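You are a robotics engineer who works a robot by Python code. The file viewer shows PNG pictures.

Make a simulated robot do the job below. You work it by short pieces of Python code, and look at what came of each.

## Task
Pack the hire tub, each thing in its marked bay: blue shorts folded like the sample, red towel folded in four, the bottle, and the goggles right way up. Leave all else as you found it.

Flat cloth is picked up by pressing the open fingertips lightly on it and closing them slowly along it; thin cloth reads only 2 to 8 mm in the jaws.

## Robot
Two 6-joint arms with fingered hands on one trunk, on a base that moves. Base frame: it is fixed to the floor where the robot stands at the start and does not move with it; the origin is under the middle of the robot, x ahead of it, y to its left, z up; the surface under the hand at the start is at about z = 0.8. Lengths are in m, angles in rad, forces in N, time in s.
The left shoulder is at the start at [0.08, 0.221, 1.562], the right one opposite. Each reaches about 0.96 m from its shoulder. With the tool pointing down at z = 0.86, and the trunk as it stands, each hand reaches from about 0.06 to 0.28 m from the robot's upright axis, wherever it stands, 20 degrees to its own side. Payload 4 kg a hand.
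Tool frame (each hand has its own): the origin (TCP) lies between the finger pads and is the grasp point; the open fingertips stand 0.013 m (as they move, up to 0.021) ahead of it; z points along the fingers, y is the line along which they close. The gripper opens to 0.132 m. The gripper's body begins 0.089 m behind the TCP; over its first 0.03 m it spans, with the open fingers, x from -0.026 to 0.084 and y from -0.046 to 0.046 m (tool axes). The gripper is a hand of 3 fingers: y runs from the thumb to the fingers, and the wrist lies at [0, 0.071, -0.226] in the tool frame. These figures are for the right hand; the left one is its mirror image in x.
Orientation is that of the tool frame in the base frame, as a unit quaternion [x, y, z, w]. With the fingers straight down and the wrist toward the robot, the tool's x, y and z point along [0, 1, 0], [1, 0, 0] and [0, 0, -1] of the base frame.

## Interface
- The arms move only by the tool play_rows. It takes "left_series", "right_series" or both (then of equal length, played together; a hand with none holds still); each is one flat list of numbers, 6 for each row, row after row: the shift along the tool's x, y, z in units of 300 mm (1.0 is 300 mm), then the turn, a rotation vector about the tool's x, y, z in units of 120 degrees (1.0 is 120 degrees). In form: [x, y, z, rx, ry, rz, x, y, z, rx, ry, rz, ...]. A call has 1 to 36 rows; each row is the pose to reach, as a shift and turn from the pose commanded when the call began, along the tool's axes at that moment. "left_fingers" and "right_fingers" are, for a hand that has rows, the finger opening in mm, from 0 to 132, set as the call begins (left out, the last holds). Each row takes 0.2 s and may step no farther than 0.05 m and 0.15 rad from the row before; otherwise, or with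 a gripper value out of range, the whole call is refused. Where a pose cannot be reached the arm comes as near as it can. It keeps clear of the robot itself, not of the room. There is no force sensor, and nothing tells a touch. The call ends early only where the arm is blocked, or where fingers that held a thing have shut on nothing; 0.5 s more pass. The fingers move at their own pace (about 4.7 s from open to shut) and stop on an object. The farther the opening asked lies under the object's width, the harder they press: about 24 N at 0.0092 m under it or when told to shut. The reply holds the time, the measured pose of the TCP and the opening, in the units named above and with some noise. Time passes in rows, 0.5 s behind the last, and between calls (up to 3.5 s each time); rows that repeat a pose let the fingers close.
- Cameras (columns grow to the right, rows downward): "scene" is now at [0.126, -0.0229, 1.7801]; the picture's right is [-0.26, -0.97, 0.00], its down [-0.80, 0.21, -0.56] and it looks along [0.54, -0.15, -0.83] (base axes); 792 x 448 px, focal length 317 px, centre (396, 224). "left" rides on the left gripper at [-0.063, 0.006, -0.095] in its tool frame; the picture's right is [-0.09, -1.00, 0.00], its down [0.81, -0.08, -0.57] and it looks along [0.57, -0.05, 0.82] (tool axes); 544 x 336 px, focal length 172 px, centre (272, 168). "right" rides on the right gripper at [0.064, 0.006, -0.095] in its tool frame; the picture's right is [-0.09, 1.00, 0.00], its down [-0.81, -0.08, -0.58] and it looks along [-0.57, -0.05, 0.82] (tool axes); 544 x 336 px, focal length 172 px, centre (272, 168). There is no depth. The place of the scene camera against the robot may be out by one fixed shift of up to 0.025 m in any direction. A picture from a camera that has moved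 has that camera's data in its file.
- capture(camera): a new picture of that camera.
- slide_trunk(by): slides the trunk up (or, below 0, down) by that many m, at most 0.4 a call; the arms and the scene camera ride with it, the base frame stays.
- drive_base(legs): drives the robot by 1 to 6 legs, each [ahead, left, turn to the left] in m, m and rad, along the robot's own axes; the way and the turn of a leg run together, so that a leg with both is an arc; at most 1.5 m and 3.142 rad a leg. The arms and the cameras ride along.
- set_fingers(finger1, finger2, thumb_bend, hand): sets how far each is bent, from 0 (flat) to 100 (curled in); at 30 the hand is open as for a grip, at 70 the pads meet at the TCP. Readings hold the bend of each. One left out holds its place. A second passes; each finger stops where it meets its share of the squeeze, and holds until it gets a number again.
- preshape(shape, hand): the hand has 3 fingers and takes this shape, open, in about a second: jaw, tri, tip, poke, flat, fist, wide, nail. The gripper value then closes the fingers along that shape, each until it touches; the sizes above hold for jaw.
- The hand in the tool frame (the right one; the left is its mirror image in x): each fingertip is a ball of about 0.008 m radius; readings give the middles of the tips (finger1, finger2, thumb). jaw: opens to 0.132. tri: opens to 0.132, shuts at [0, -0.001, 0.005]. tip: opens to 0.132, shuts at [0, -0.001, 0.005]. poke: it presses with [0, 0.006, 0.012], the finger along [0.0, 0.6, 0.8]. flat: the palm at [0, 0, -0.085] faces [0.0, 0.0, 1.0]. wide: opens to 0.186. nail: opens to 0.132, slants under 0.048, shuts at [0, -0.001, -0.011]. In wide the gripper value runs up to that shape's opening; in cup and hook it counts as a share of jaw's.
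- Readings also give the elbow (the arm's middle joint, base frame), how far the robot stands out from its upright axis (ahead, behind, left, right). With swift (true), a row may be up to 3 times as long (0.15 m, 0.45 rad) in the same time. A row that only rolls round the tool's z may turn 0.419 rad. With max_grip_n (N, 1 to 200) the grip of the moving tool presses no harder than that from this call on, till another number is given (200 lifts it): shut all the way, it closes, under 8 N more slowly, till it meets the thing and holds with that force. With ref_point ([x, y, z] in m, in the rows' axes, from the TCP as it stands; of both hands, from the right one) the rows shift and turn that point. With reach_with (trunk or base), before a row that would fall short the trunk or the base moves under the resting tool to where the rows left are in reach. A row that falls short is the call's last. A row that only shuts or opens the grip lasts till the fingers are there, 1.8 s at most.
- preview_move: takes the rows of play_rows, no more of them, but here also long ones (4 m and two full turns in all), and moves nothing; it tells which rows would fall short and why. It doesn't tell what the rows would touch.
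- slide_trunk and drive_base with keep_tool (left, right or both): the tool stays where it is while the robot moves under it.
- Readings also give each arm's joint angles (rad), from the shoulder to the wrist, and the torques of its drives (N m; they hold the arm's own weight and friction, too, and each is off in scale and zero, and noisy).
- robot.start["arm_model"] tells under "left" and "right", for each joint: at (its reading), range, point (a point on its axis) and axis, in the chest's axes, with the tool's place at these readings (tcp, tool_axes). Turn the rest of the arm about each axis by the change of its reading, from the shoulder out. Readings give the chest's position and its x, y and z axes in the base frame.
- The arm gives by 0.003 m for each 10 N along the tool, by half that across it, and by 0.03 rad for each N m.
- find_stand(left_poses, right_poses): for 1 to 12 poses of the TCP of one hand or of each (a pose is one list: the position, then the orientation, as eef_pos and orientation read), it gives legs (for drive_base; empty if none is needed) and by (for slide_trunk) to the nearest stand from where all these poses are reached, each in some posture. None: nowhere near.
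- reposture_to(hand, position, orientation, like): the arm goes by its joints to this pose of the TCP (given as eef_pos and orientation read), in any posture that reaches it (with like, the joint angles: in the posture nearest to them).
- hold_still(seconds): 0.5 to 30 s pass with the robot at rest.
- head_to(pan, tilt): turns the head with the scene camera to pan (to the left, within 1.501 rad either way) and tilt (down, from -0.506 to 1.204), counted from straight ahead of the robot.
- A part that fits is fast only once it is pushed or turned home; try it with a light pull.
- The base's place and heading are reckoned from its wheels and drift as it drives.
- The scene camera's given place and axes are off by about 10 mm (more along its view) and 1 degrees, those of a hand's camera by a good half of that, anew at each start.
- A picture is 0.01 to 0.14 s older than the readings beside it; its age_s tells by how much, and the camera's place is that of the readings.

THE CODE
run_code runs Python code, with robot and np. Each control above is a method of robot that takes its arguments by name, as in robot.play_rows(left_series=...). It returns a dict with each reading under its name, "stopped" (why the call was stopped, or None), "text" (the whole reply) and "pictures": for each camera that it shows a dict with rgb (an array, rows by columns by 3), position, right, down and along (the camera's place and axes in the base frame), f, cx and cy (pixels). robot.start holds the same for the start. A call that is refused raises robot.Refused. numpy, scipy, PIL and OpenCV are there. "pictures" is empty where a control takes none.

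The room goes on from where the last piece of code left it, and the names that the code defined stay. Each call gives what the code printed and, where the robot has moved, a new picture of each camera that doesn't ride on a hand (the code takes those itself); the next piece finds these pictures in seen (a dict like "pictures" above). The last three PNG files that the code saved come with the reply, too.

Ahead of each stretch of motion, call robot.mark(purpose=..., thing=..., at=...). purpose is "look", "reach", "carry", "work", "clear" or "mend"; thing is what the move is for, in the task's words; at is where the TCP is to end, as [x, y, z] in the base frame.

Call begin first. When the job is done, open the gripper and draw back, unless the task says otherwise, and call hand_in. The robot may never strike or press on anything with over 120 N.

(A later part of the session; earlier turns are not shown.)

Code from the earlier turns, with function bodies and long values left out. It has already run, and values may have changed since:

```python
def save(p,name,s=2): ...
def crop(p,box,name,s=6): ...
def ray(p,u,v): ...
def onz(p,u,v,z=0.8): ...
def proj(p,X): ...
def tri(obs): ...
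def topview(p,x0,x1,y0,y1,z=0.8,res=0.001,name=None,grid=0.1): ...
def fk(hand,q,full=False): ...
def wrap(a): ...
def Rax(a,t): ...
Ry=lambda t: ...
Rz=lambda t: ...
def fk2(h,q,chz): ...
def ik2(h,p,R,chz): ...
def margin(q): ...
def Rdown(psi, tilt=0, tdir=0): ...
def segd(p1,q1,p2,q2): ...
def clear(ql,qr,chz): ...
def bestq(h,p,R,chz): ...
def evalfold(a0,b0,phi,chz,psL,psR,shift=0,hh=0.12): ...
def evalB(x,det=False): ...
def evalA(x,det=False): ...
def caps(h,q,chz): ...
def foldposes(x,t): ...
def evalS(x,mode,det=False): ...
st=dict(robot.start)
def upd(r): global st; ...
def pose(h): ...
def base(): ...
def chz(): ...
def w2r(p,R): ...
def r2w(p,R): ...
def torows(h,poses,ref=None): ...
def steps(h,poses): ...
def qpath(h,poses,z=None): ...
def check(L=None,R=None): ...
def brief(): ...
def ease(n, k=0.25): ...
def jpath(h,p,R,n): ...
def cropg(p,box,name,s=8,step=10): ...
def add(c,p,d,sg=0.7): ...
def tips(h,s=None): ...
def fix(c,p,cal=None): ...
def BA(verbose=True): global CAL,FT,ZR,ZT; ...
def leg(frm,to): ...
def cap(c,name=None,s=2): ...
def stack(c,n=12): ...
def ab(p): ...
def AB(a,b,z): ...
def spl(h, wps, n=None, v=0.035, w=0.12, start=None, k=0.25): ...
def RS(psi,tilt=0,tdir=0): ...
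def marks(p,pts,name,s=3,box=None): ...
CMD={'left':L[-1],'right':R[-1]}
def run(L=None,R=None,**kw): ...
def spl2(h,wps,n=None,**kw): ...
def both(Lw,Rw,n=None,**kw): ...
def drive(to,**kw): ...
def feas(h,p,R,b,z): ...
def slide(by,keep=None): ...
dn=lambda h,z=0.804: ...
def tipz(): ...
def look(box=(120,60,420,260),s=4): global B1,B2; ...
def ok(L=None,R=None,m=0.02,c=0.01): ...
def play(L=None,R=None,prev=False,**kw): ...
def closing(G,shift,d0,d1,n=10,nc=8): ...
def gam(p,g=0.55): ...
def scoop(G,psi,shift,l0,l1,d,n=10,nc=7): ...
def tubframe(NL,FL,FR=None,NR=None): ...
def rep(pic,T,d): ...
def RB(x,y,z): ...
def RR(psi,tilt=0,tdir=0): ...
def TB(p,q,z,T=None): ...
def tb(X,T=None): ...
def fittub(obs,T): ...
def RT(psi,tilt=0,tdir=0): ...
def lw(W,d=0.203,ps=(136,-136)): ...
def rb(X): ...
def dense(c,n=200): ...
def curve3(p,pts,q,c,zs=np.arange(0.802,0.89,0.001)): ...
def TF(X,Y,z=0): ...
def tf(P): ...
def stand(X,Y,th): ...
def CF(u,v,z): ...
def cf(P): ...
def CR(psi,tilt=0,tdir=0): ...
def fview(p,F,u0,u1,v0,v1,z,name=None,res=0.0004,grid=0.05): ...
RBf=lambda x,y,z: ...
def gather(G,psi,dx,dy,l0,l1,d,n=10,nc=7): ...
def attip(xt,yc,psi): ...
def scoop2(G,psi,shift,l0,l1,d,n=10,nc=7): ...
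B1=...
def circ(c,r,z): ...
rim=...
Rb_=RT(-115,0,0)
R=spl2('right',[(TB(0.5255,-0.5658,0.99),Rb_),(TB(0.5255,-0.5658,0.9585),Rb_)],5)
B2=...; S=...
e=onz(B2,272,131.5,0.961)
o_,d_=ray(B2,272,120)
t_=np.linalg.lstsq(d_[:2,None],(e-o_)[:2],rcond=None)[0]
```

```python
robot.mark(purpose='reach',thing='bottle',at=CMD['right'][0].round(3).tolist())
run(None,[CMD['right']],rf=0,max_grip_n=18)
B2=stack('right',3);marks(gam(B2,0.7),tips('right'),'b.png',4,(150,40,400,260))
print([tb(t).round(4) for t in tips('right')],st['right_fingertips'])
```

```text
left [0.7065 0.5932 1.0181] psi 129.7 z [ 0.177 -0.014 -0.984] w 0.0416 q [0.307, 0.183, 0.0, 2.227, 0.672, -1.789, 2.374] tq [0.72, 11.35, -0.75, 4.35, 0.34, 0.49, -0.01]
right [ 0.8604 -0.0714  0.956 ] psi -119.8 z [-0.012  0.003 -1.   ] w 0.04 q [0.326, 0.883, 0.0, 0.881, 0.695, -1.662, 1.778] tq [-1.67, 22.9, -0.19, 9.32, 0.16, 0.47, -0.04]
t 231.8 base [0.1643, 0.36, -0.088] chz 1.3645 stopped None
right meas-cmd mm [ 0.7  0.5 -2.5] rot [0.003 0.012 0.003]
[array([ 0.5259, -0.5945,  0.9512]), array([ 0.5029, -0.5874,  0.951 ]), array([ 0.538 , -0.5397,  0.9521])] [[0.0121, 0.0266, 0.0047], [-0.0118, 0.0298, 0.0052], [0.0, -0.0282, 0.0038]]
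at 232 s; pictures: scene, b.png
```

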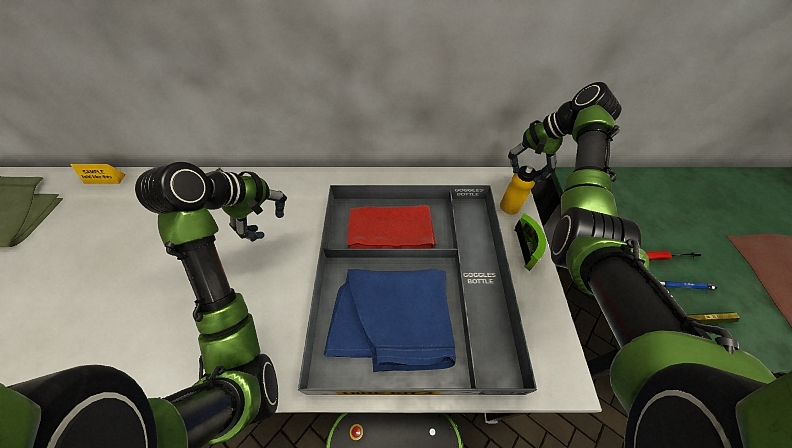

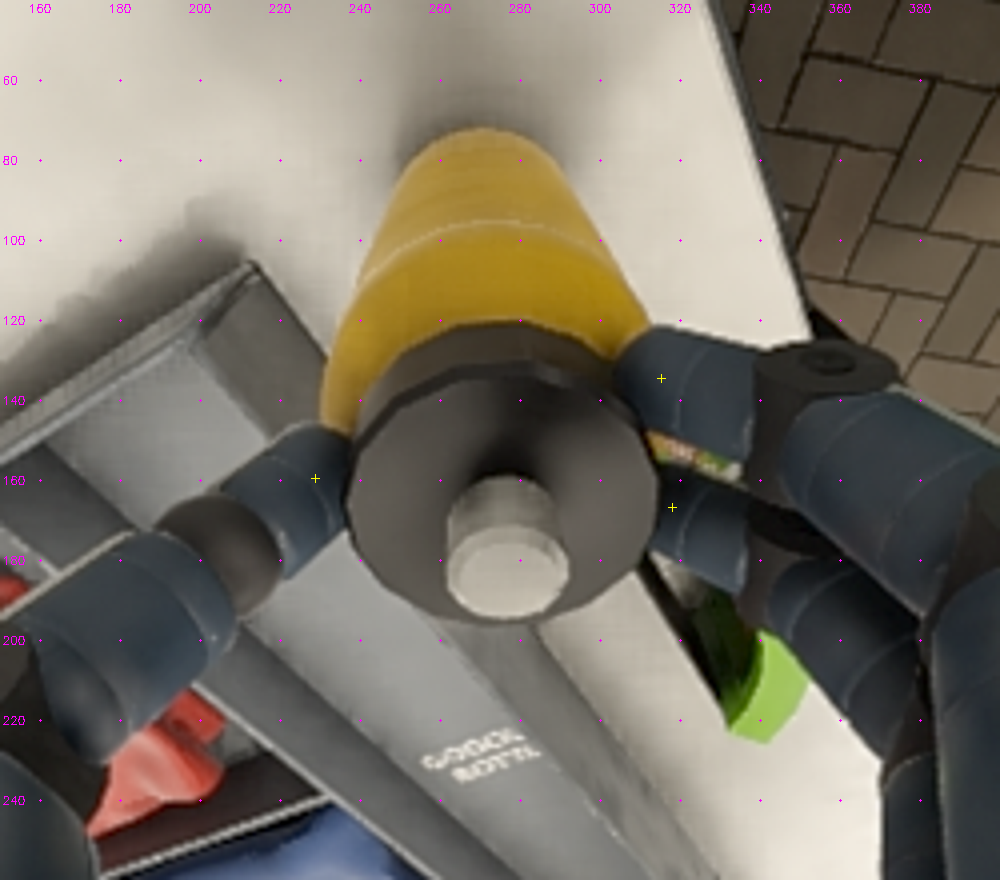

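```python
R=spl2('right',[(TB(0.5255,-0.5658,1.02),Rb_),(TB(0.521,-0.545,1.047),Rb_),(TB(0.50,-0.455,1.047),Rb_),(TB(0.495,-0.4295,1.03),Rb_)],13)
if ok(None,R,m=0.05):
    robot.mark(purpose='carry',thing='bottle',at=TB(0.495,-0.4295,0.9625).round(3).tolist())
    run(None,R)
    B2=stack('right',3);S=stack('scene',3);B1=stack('left',3)
    pts=circ((0.495,-0.4305),0.032,0.806)
    marks(gam(B2,0.7),pts,'b.png',4,(150,20,400,240));marks(gam(S,0.7),pts,'s.png',7,(430,100,560,240));marks(gam(B1,0.7),pts,'a.png',5,(380,150,544,310))
```

```text
right n 13 step [0.021 0.012] min margin 0.17 at 8 max dq 0.06 end q [ 0.13  0.74  0.    1.36  0.68 -1.8   2.14]
clearance 0.282 at 0
every row is in reach
left [0.7066 0.5936 1.018 ] psi 129.7 z [ 0.177 -0.014 -0.984] w 0.0416 q [0.307, 0.183, 0.0, 2.227, 0.672, -1.789, 2.374] tq [0.97, 11.22, -0.86, 4.22, 0.34, 0.54, -0.01]
right [0.8413 0.068  1.0284] psi -119.8 z [-0.012  0.001 -1.   ] w 0.0401 q [0.126, 0.742, 0.0, 1.367, 0.682, -1.806, 2.147] tq [-1.97, 20.95, -0.23, 9.14, 0.13, 0.72, -0.02]
t 234.9 base [0.1643, 0.36, -0.088] chz 1.3645 stopped None
right meas-cmd mm [ 0.2  1.4 -1.6] rot [0.001 0.012 0.003]
at 235 s; pictures: scene, b.png, s.png, a.png
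```

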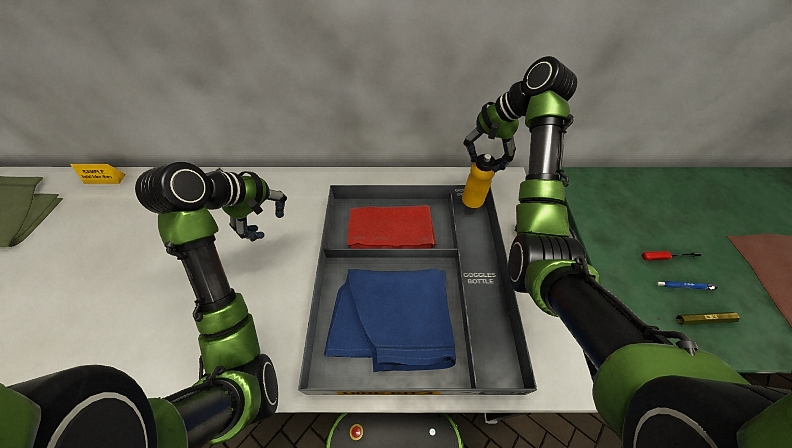

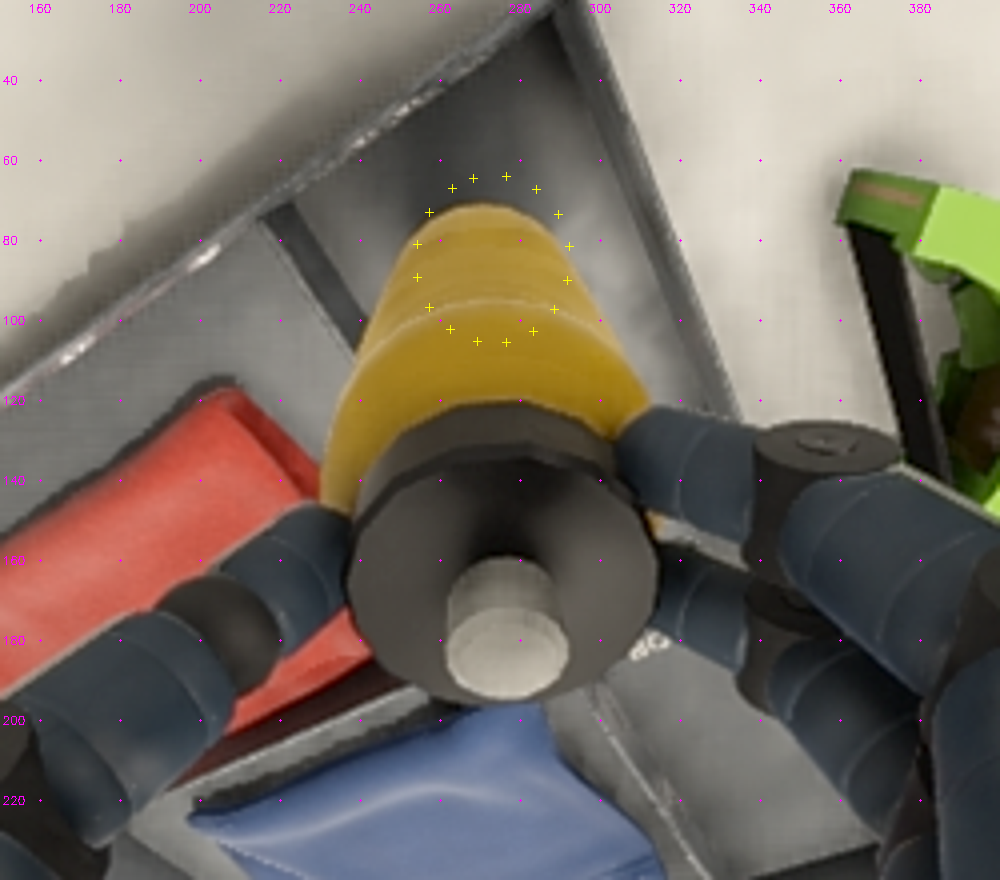

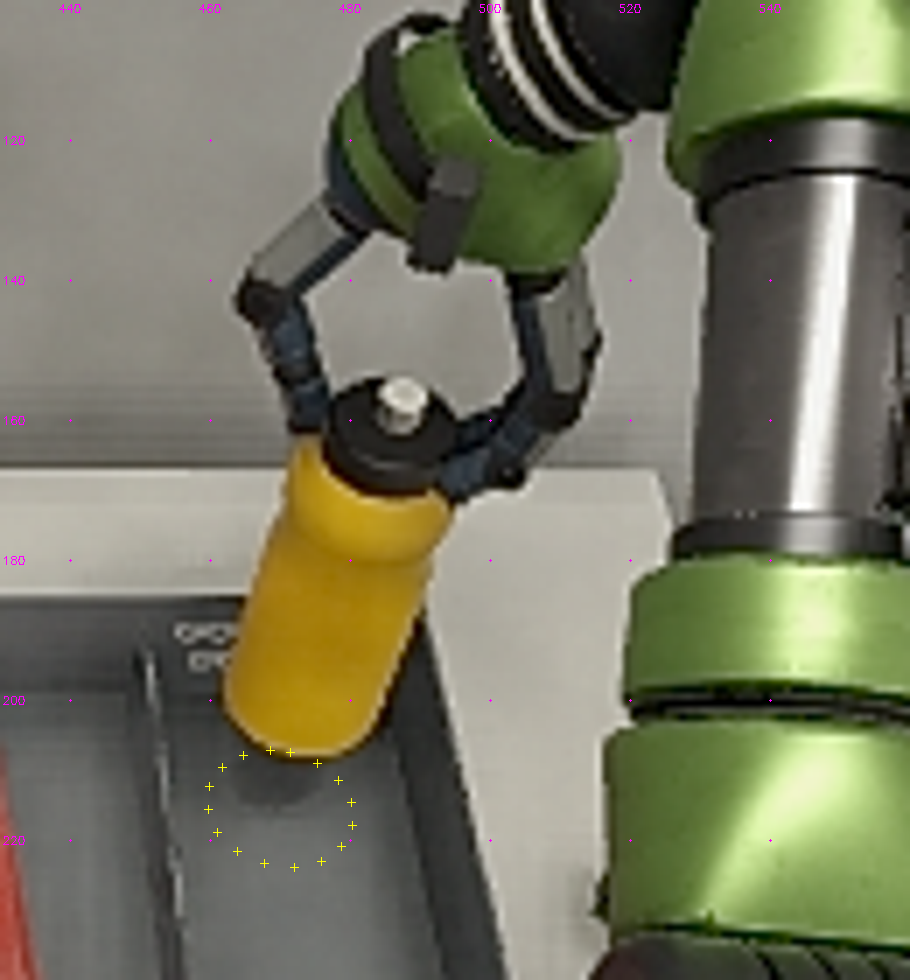

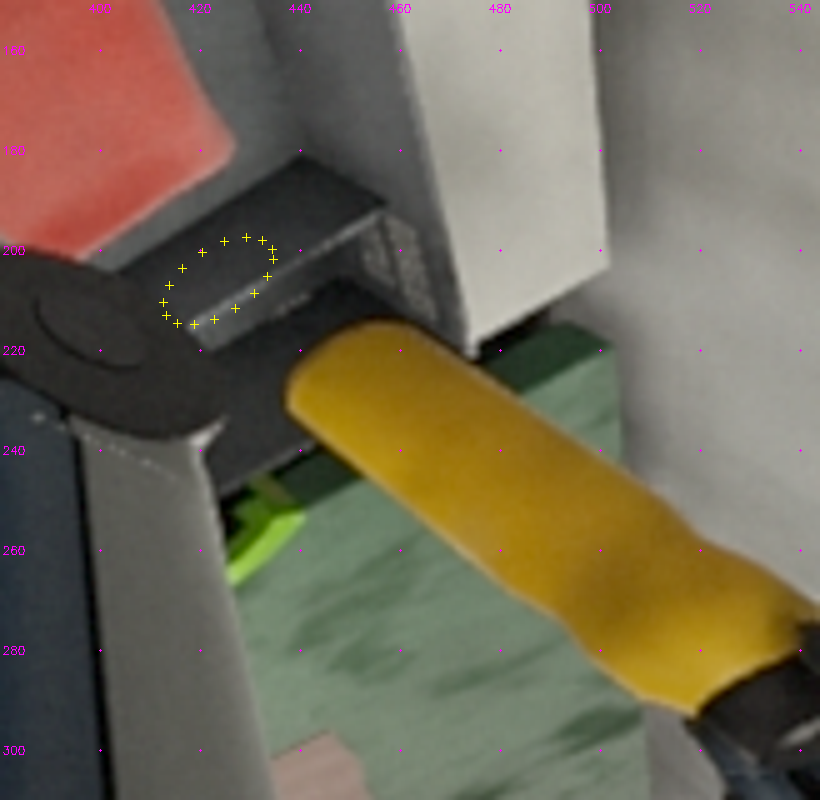

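```python
R=spl2('right',[(TB(0.495,-0.430,0.9606),Rb_)],7,k=0.45)
if ok(None,R,m=0.05):
    robot.mark(purpose='carry',thing='bottle',at=R[-1][0].round(3).tolist())
    run(None,R)
    B2=stack('right',6);S=stack('scene',3)
    marks(gam(B2,0.7),[],'b.png',4,(150,20,470,240));marks(gam(S,0.7),pts,'s.png',7,(430,120,560,280))
    print([tb(t).round(4) for t in tips('right')],st['right_fingertips'])
```

```text
right n 7 step [0.013 0.012] min margin 0.22 at 0 max dq 0.02 end q [ 0.13  0.67  0.    1.28  0.66 -1.68  2.04]
clearance 0.282 at 0
every row is in reach
left [0.7064 0.5938 1.0182] psi 129.7 z [ 0.178 -0.016 -0.984] w 0.0416 q [0.307, 0.183, 0.0, 2.227, 0.672, -1.789, 2.374] tq [0.73, 10.95, -0.84, 3.94, 0.3, 0.61, -0.04]
right [0.8415 0.0674 0.9605] psi -119.8 z [-0.003  0.003 -1.   ] w 0.0401 q [0.127, 0.67, 0.0, 1.286, 0.667, -1.682, 2.047] tq [-1.51, 18.29, -0.49, 6.94, -0.24, 0.31, -0.07]
t 236.6 base [0.1643, 0.36, -0.088] chz 1.3647 stopped None
right meas-cmd mm [ 0.5  1.3 -0.1] rot [0.003 0.003 0.003]
[array([ 0.4952, -0.4578,  0.9557]), array([ 0.4721, -0.4507,  0.9553]), array([ 0.5072, -0.403 ,  0.9567])] [[0.0121, 0.0266, 0.0047], [-0.0118, 0.0298, 0.0052], [0.0, -0.0282, 0.0038]]
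at 237 s; pictures: scene, b.png, s.png
```

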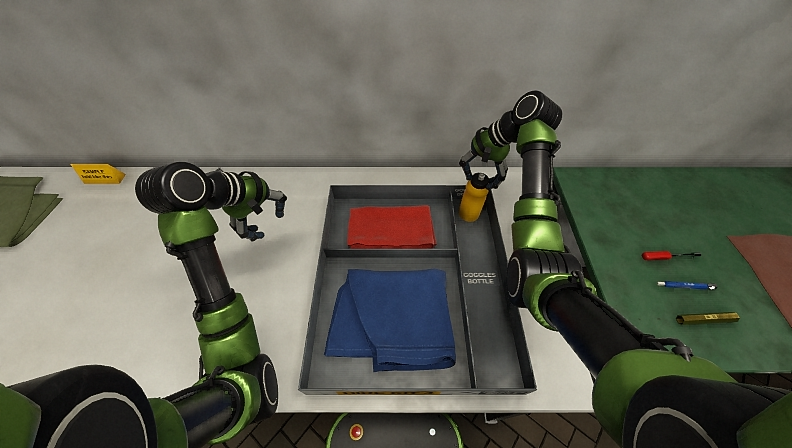

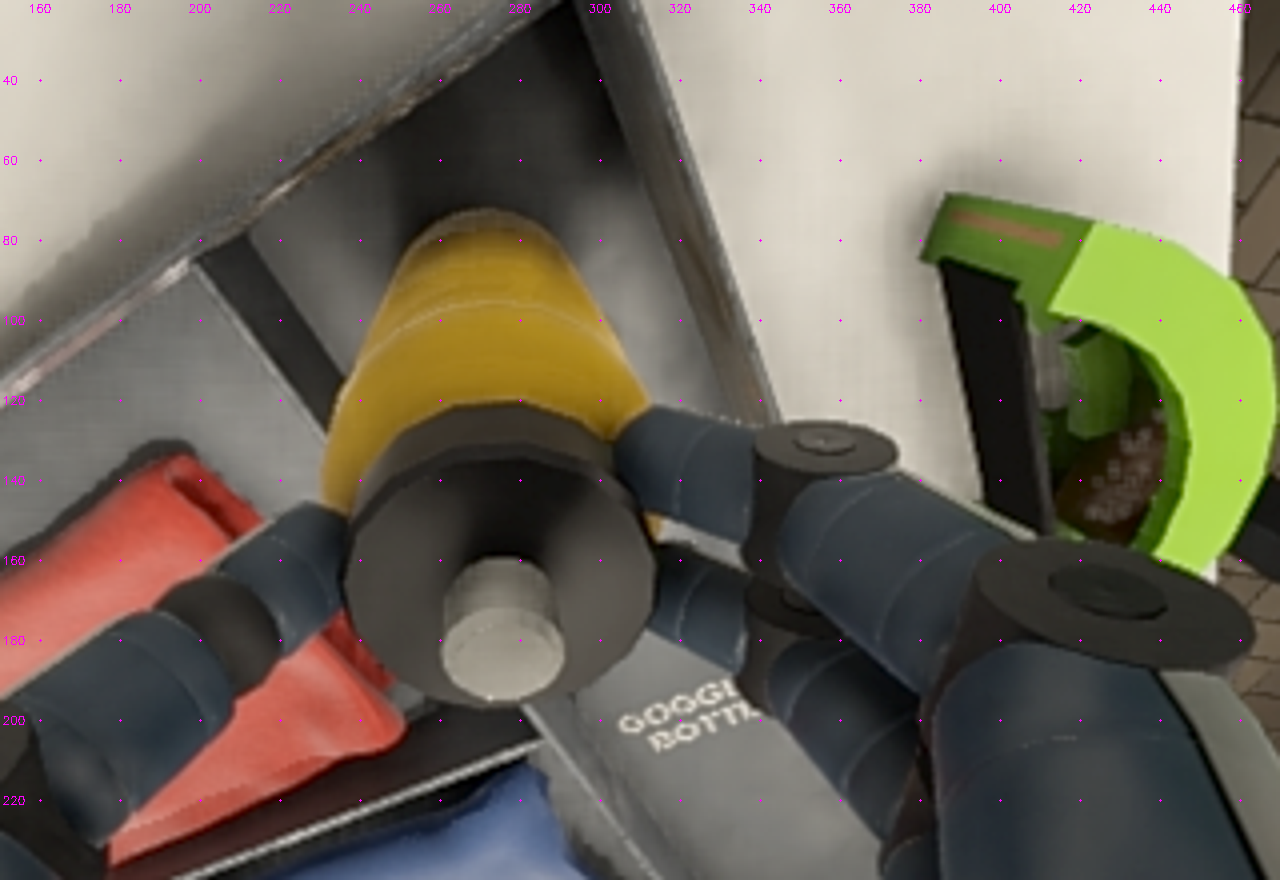

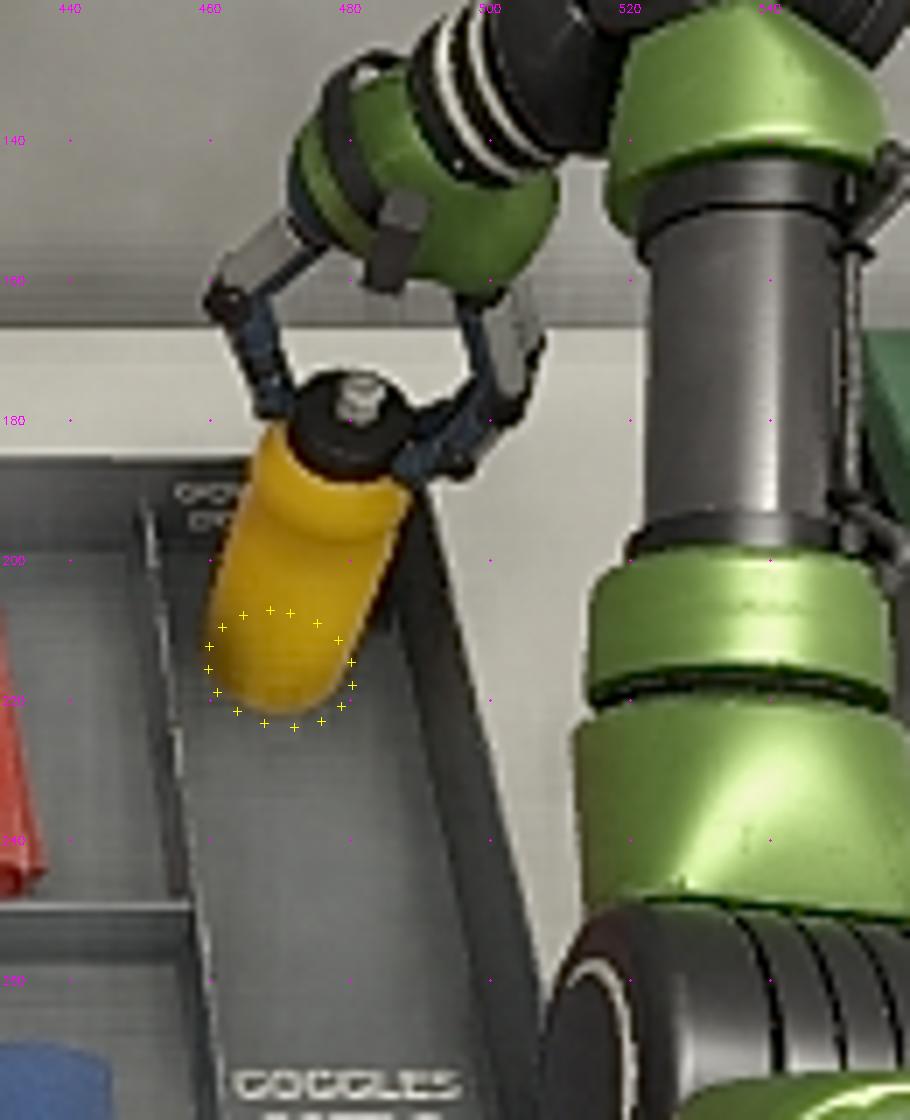

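```python
robot.mark(purpose='clear',thing='bottle',at=TB(0.495,-0.43,1.012).round(3).tolist())
R=[CMD['right']]*3+spl2('right',[(TB(0.494,-0.431,1.012),Rb_)],4)
if ok(None,R,m=0.05):
    run(None,R,rf=66,quiet=True)
    Rg=RT(-92,0,0)
    R=spl2('right',[(TB(0.46,-0.47,1.018),RT(-110,0,0)),(TB(0.40,-0.565,0.985),RT(-97,0,0)),(TB(0.382,-0.591,0.925),Rg)],9)
    if ok(None,R,m=0.05):
        robot.mark(purpose='reach',thing='goggles',at=R[-1][0].round(3).tolist())
        run(None,R,rf=40)
        Bp=B2;B2=stack('right',8);S=stack('scene',4)
        marks(gam(B2,0.7),dn('right',0.87),'b.png',4,(140,10,420,250));marks(gam(S,0.7),[],'s.png',7,(440,140,580,290))
        fview(gam(B2,0.7),TB,0.28,0.48,-0.66,-0.5,0.870,'a.png',res=0.0002,grid=0.02)
```

```text
right n 7 step [0.015 0.005] min margin 0.24 at 6 max dq 0.03 end q [ 0.13  0.72  0.    1.35  0.68 -1.77  2.12]
clearance 0.282 at 0
every row is in reach
right n 9 step [0.033 0.059] min margin -0.13 at 6 max dq 0.10 end q [ 0.45  0.55  0.    1.39  0.76 -2.11  1.5 ]
clearance 0.282 at 0
right hand would fall short: row 4, 5, 6, 7, 8, 9 (row 4: joint 5 at its end (1 is at the shoulder); short by 0.006 m and 0.017 rad; the last pose is in reach with the trunk moved by 0.1 m; with reach_with the robot looks for a place from which the rows are in reach)
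at 239 s; pictures: scene
```

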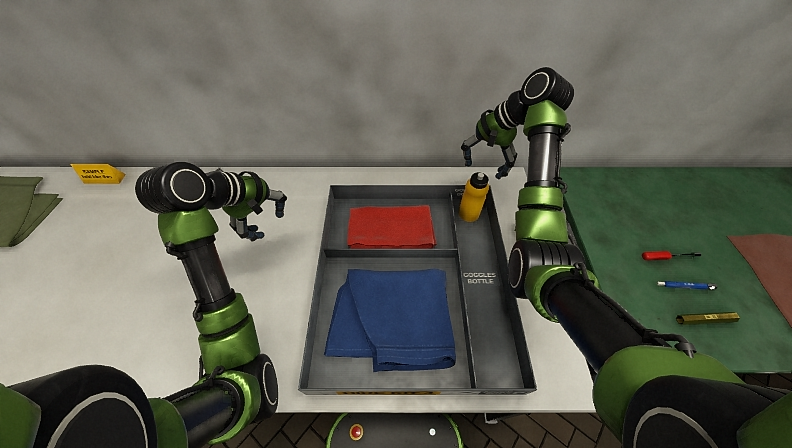

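```python
for cz in (1.3645,1.43,1.49):
  for t in (0,8,12,16,20):
    print(cz,t,[round(float(bestq('right',*w2r(TB(*P_),RT(-92,t,0)),cz)[1]),2) for P_ in [(0.44,-0.52,1.01),(0.382,-0.591,0.925),(0.382,-0.591,0.87),(0.382,-0.591,0.955),(0.32,-0.46,0.955),(0.28,-0.445,0.94),(0.28,-0.445,0.875),(0.22,-0.445,0.95)]])
B2=stack('right',8);cropg(gam(B2,0.7),(350,50,470,190),'b.png',8,10)
fview(gam(B2,0.7),TB,0.28,0.48,-0.66,-0.5,0.870,'a.png',res=0.0002,grid=0.02)
```

```text
1.3645 0 [-0.11, -0.11, -0.0, -0.16, -0.14, -0.14, -0.01, -0.21]
1.3645 8 [-0.05, -0.05, 0.05, -0.1, -0.06, -0.05, 0.08, -0.12]
1.3645 12 [-0.02, -0.02, 0.09, -0.07, -0.02, -0.01, 0.13, -0.07]
1.3645 16 [0.02, 0.02, 0.12, -0.03, 0.02, 0.04, 0.18, -0.02]
1.3645 20 [0.06, 0.06, 0.16, 0.01, 0.07, 0.09, 0.23, 0.03]
1.43 0 [-0.0, 0.02, 0.15, -0.04, -0.02, -0.01, 0.13, -0.07]
1.43 8 [0.05, 0.08, 0.19, 0.02, 0.06, 0.08, 0.22, 0.02]
1.43 12 [0.09, 0.11, 0.22, 0.05, 0.11, 0.13, 0.27, 0.07]
1.43 16 [0.12, 0.14, 0.25, 0.08, 0.15, 0.18, 0.32, 0.12]
1.43 20 [0.16, 0.18, 0.29, 0.12, 0.21, 0.23, 0.37, 0.18]
1.49 0 [0.11, 0.16, 0.31, 0.09, 0.1, 0.12, 0.26, 0.05]
1.49 8 [0.16, 0.2, 0.34, 0.14, 0.18, 0.21, 0.35, 0.15]
1.49 12 [0.2, 0.23, 0.36, 0.17, 0.23, 0.26, 0.39, 0.2]
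1.49 16 [0.23, 0.26, 0.39, 0.2, 0.28, 0.31, 0.44, 0.25]
1.49 20 [0.27, 0.3, 0.42, 0.24, 0.33, 0.36, 0.49, 0.31]
at 239 s; pictures: b.png, a.png
```

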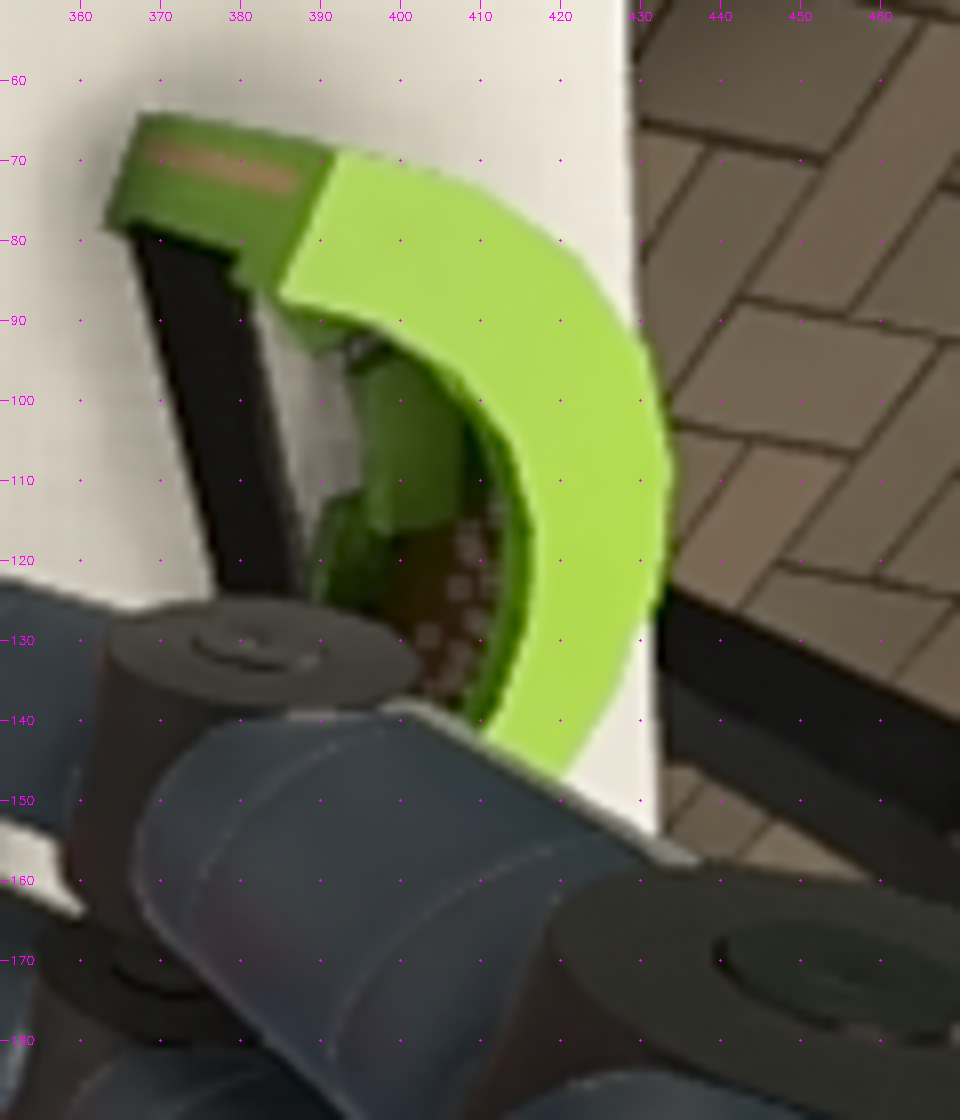

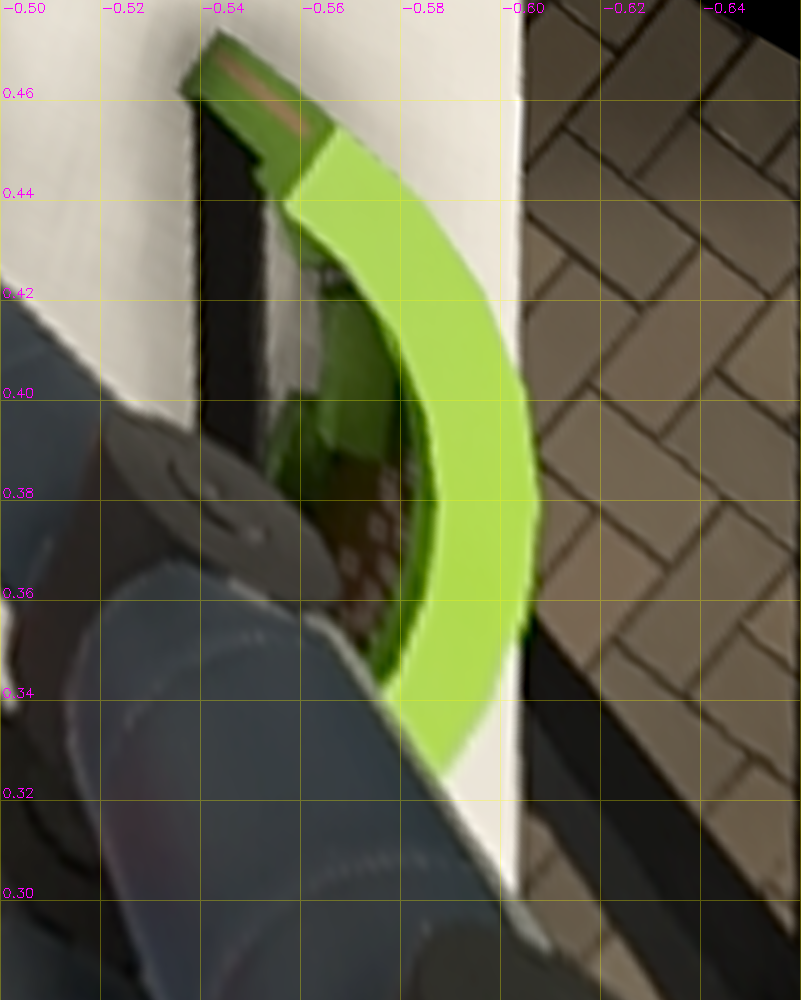

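```python
robot.mark(purpose='reach',thing='goggles',at=TB(0.379,-0.596,0.91).round(3).tolist())
slide(0.125)
Rg=RT(-91,0,0)
R=spl2('right',[(TB(0.42,-0.54,1.06),RT(-100,0,0)),(TB(0.383,-0.592,0.97),Rg),(TB(0.379,-0.596,0.91),Rg)],11)
if ok(None,R,m=0.04):
    run(None,R,rf=42)
    Bq=B2;B2=stack('right',8);S=stack('scene',4)
    marks(gam(B2,0.7),dn('right',0.87),'b.png',5,(170,10,400,230));marks(gam(S,0.7),[],'s.png',7,(430,170,570,320))
    fview(gam(B2,0.7),TB,0.28,0.48,-0.66,-0.5,0.870,'a.png',res=0.0002,grid=0.02)
    print([tb(t).round(4) for t in tips('right')])
```

```text
left [0.7056 0.5939 1.1425] psi 129.7 z [ 0.176 -0.016 -0.984] w 0.0416 q [0.307, 0.18, 0.0, 2.227, 0.672, -1.787, 2.372] tq [0.75, 11.81, -0.87, 4.1, 0.34, 0.45, 0.06]
right [0.8394 0.0667 1.1342] psi -119.8 z [-0.008  0.002 -1.   ] w 0.065 q [0.129, 0.712, 0.0, 1.358, 0.679, -1.775, 2.117] tq [-1.6, 21.2, -0.7, 8.28, 0.04, 0.64, -0.08]
t 241.3 base [0.1643, 0.36, -0.088] chz 1.4902 stopped None
right n 11 step [0.036 0.059] min margin 0.02 at 6 max dq 0.12 end q [ 0.46  0.53  0.    1.01  0.64 -1.83  1.2 ]
clearance 0.282 at 0
every row is in reach
at 241 s; pictures: scene
```

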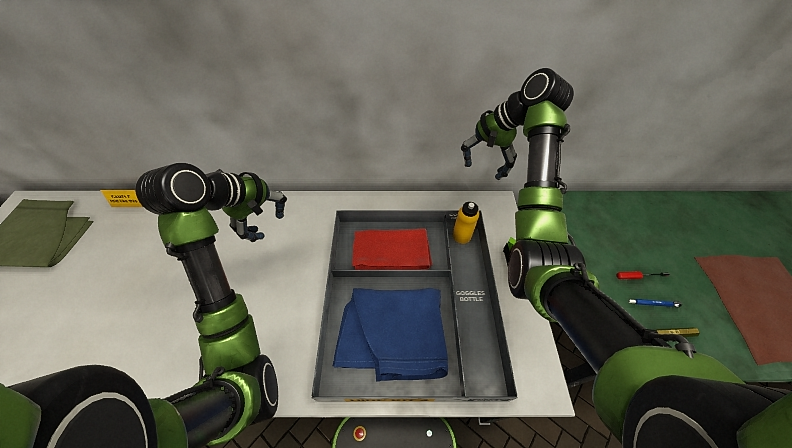

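```python
R=spl2('right',[(TB(0.43,-0.535,1.045),RT(-106,0,0)),(TB(0.388,-0.589,0.96),RT(-95,0,0)),(TB(0.379,-0.596,0.91),Rg)],11)
if ok(None,R,m=0.04):
    run(None,R,rf=42)
    Bq=B2;B2=stack('right',8);S=stack('scene',4)
    marks(gam(B2,0.7),dn('right',0.87),'b.png',5,(170,10,400,230));marks(gam(S,0.7),[],'s.png',7,(430,170,570,320))
    fview(gam(B2,0.7),TB,0.28,0.48,-0.66,-0.5,0.870,'a.png',res=0.0002,grid=0.02)
    print([tb(t).round(4) for t in tips('right')])
```

```text
right n 11 step [0.035 0.058] min margin 0.11 at 7 max dq 0.12 end q [ 0.46  0.53  0.    1.01  0.64 -1.83  1.2 ]
clearance 0.282 at 0
every row is in reach
left [0.7062 0.5934 1.1431] psi 129.7 z [ 0.177 -0.014 -0.984] w 0.0416 q [0.307, 0.183, 0.0, 2.227, 0.672, -1.789, 2.374] tq [0.78, 11.03, -0.86, 4.31, 0.33, 0.49, 0.01]
right [ 0.7109 -0.0904  0.9113] psi -95.7 z [-0.01  0.   -1.  ] w 0.0415 q [0.459, 0.527, 0.0, 1.019, 0.641, -1.841, 1.204] tq [-1.56, 16.67, -0.2, 9.01, -0.01, 0.0, -0.09]
t 244.1 base [0.1643, 0.36, -0.088] chz 1.4899 stopped None
right meas-cmd mm [-0.2 -1.1  1.3] rot [0.001 0.01  0.004]
[array([ 0.3905, -0.6265,  0.9064]), array([ 0.3664, -0.6256,  0.9063]), array([ 0.3797, -0.5668,  0.9072])]
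at 244 s; pictures: scene, b.png, s.png, a.png
```

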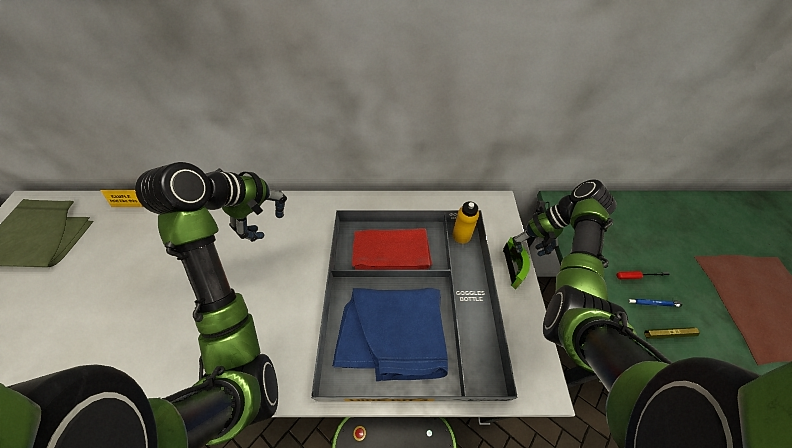

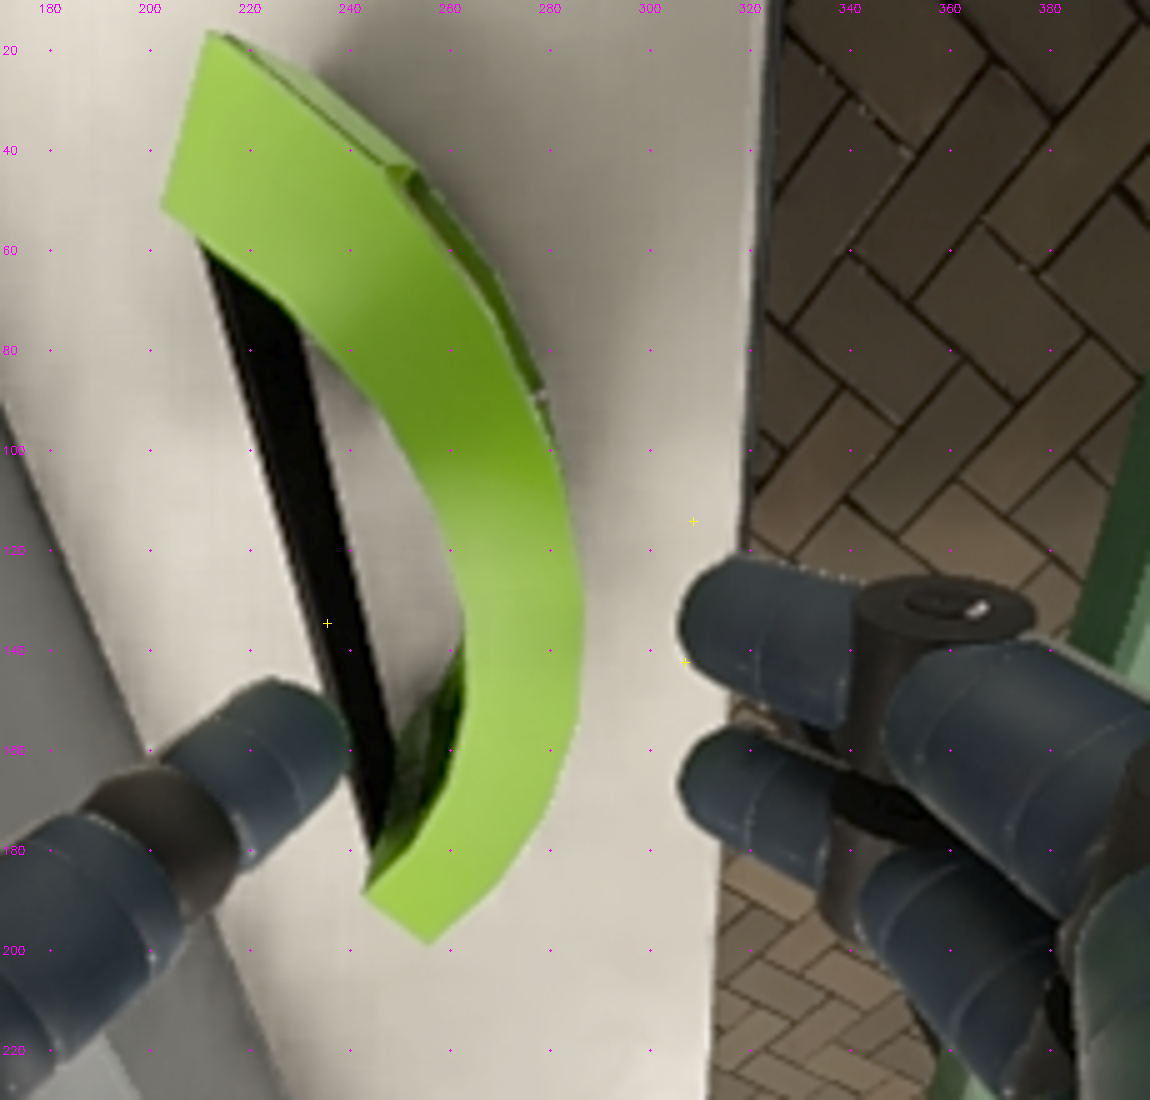

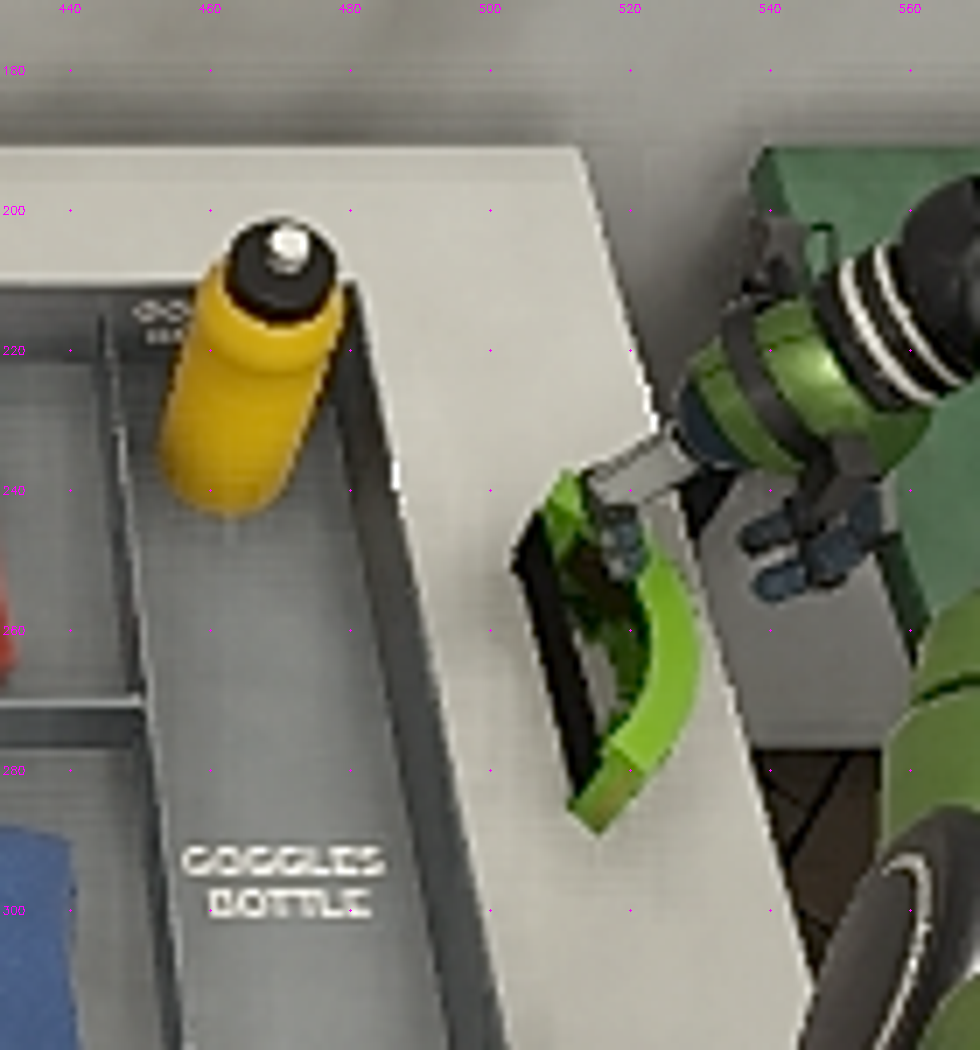

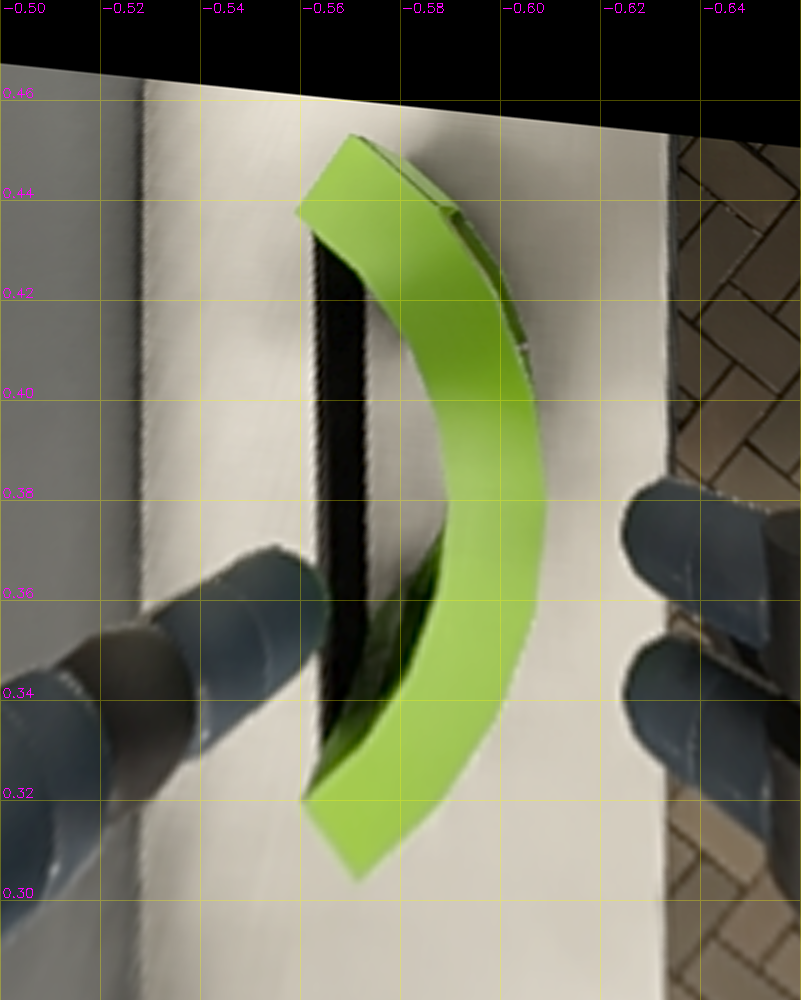

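```python
for o in [[(Bq,392,68.5),(B2,211.5,15.5)],[(Bq,384.5,87),(B2,202,51)],[(Bp,423,75.5),(B2,211.5,15.5)],[(Bp,412.5,97.5),(B2,202,51)]]:
    X,r=tri(o);print(tb(X).round(4),r)
# rim thickness: inner face seen from Bq
e=onz(Bq,416.5,117,0.87);o_,d_=ray(Bq,412.7,117);t_=np.linalg.lstsq(d_[:2,None],(e-o_)[:2],rcond=None)[0];print('band bottom',(o_+d_*t_)[2])
e=onz(Bq,381,86,0.85);print('strap',[tb(onz(Bq,384,105,z)).round(3) for z in (0.845,0.85,0.855)],[tb(onz(B2,233,134,z)).round(3) for z in (0.845,0.85,0.855)])
```

```text
Traceback (most recent call last):
  File "code125", line 1, in <module>
    for o in [[(Bq,392,68.5),(B2,211.5,15.5)],[(Bq,384.5,87),(B2,202,51)],[(Bp,423,75.5),(B2,211.5,15.5)],[(Bp,412.5,97.5),(B2,202,51)]]:
                                                                            ^^
NameError: name 'Bp' is not defined
at 244 s; pictures: none, as the robot has not moved
```

```python
for o in [[(Bq,392,68.5),(B2,211.5,15.5)],[(Bq,384.5,87),(B2,202,51)]]:
    X,r=tri(o);print(tb(X).round(4),r)
e=onz(Bq,416.5,117,0.87);o_,d_=ray(Bq,412.7,117);t_=np.linalg.lstsq(d_[:2,None],(e-o_)[:2],rcond=None)[0];print('band bottom',(o_+d_*t_)[2])
print('strap',[tb(onz(Bq,384,105,z)).round(3) for z in (0.845,0.85,0.855)],[tb(onz(B2,233,134,z)).round(3) for z in (0.845,0.85,0.855)])
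```

```text
[ 0.4541 -0.569   0.8662] [array([ 0., -0.]), array([-0. ,  0.1])]
[ 0.4378 -0.5577  0.8668] [array([ 0. , -0.1]), array([-0.1,  0.3])]
band bottom 0.8647093199997741
strap [array([ 0.403, -0.562,  0.845]), array([ 0.406, -0.56 ,  0.85 ]), array([ 0.408, -0.558,  0.855])] [array([ 0.37 , -0.558,  0.845]), array([ 0.372, -0.559,  0.85 ]), array([ 0.374, -0.561,  0.855])]
at 244 s; pictures: none, as the robot has not moved
```

```python
R=spl2('right',[(TB(0.3785,-0.5975,0.8672),Rg)],4)
if ok(None,R,m=0.04):
    robot.mark(purpose='reach',thing='goggles',at=R[-1][0].round(3).tolist())
    run(None,R,rf=34,quiet=True);print([tb(t).round(4) for t in tips('right')],st['right_joint torques'])
    Ba=stack('right',3)
    run(None,[CMD['right']],rf=0,max_grip_n=10)
    B2=stack('right',4);S=stack('scene',4)
    marks(gam(Ba,0.7),[],'a.png',4,(150,10,400,250));marks(gam(B2,0.7),[],'b.png',4,(150,10,400,250));marks(gam(S,0.7),[],'s.png',9,(470,200,570,310))
    print([tb(t).round(4) for t in tips('right')])
```

```text
right n 4 step [0.012 0.011] min margin 0.20 at 0 max dq 0.06 end q [ 0.46  0.56  0.    0.82  0.62 -1.7   1.11]
clearance 0.282 at 0
every row is in reach
[array([ 0.3897, -0.6241,  0.8632]), array([ 0.3662, -0.6242,  0.8632]), array([ 0.3788, -0.5735,  0.8641])] [-1.09, 17.79, -0.52, 8.37, -0.01, 0.09, -0.06]
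left [0.7063 0.5933 1.1431] psi 129.7 z [ 0.177 -0.014 -0.984] w 0.0416 q [0.307, 0.183, 0.0, 2.227, 0.672, -1.789, 2.374] tq [0.75, 11.1, -0.91, 4.48, 0.34, 0.51, 0.02]
right [ 0.7099 -0.0924  0.8679] psi -95.7 z [-0.01  0.   -1.  ] w 0.0163 q [0.464, 0.565, 0.0, 0.827, 0.62, -1.719, 1.108] tq [-1.75, 17.96, -0.48, 8.93, 0.2, 0.07, -0.03]
t 247.1 base [0.1643, 0.36, -0.088] chz 1.4899 stopped None
right meas-cmd mm [-0.6 -1.6  0.7] rot [0.001 0.01  0.004]
[array([ 0.3896, -0.614 ,  0.8632]), array([ 0.3661, -0.6143,  0.8627]), array([ 0.3779, -0.5827,  0.8635])]
at 247 s; pictures: scene, a.png, b.png, s.png
```

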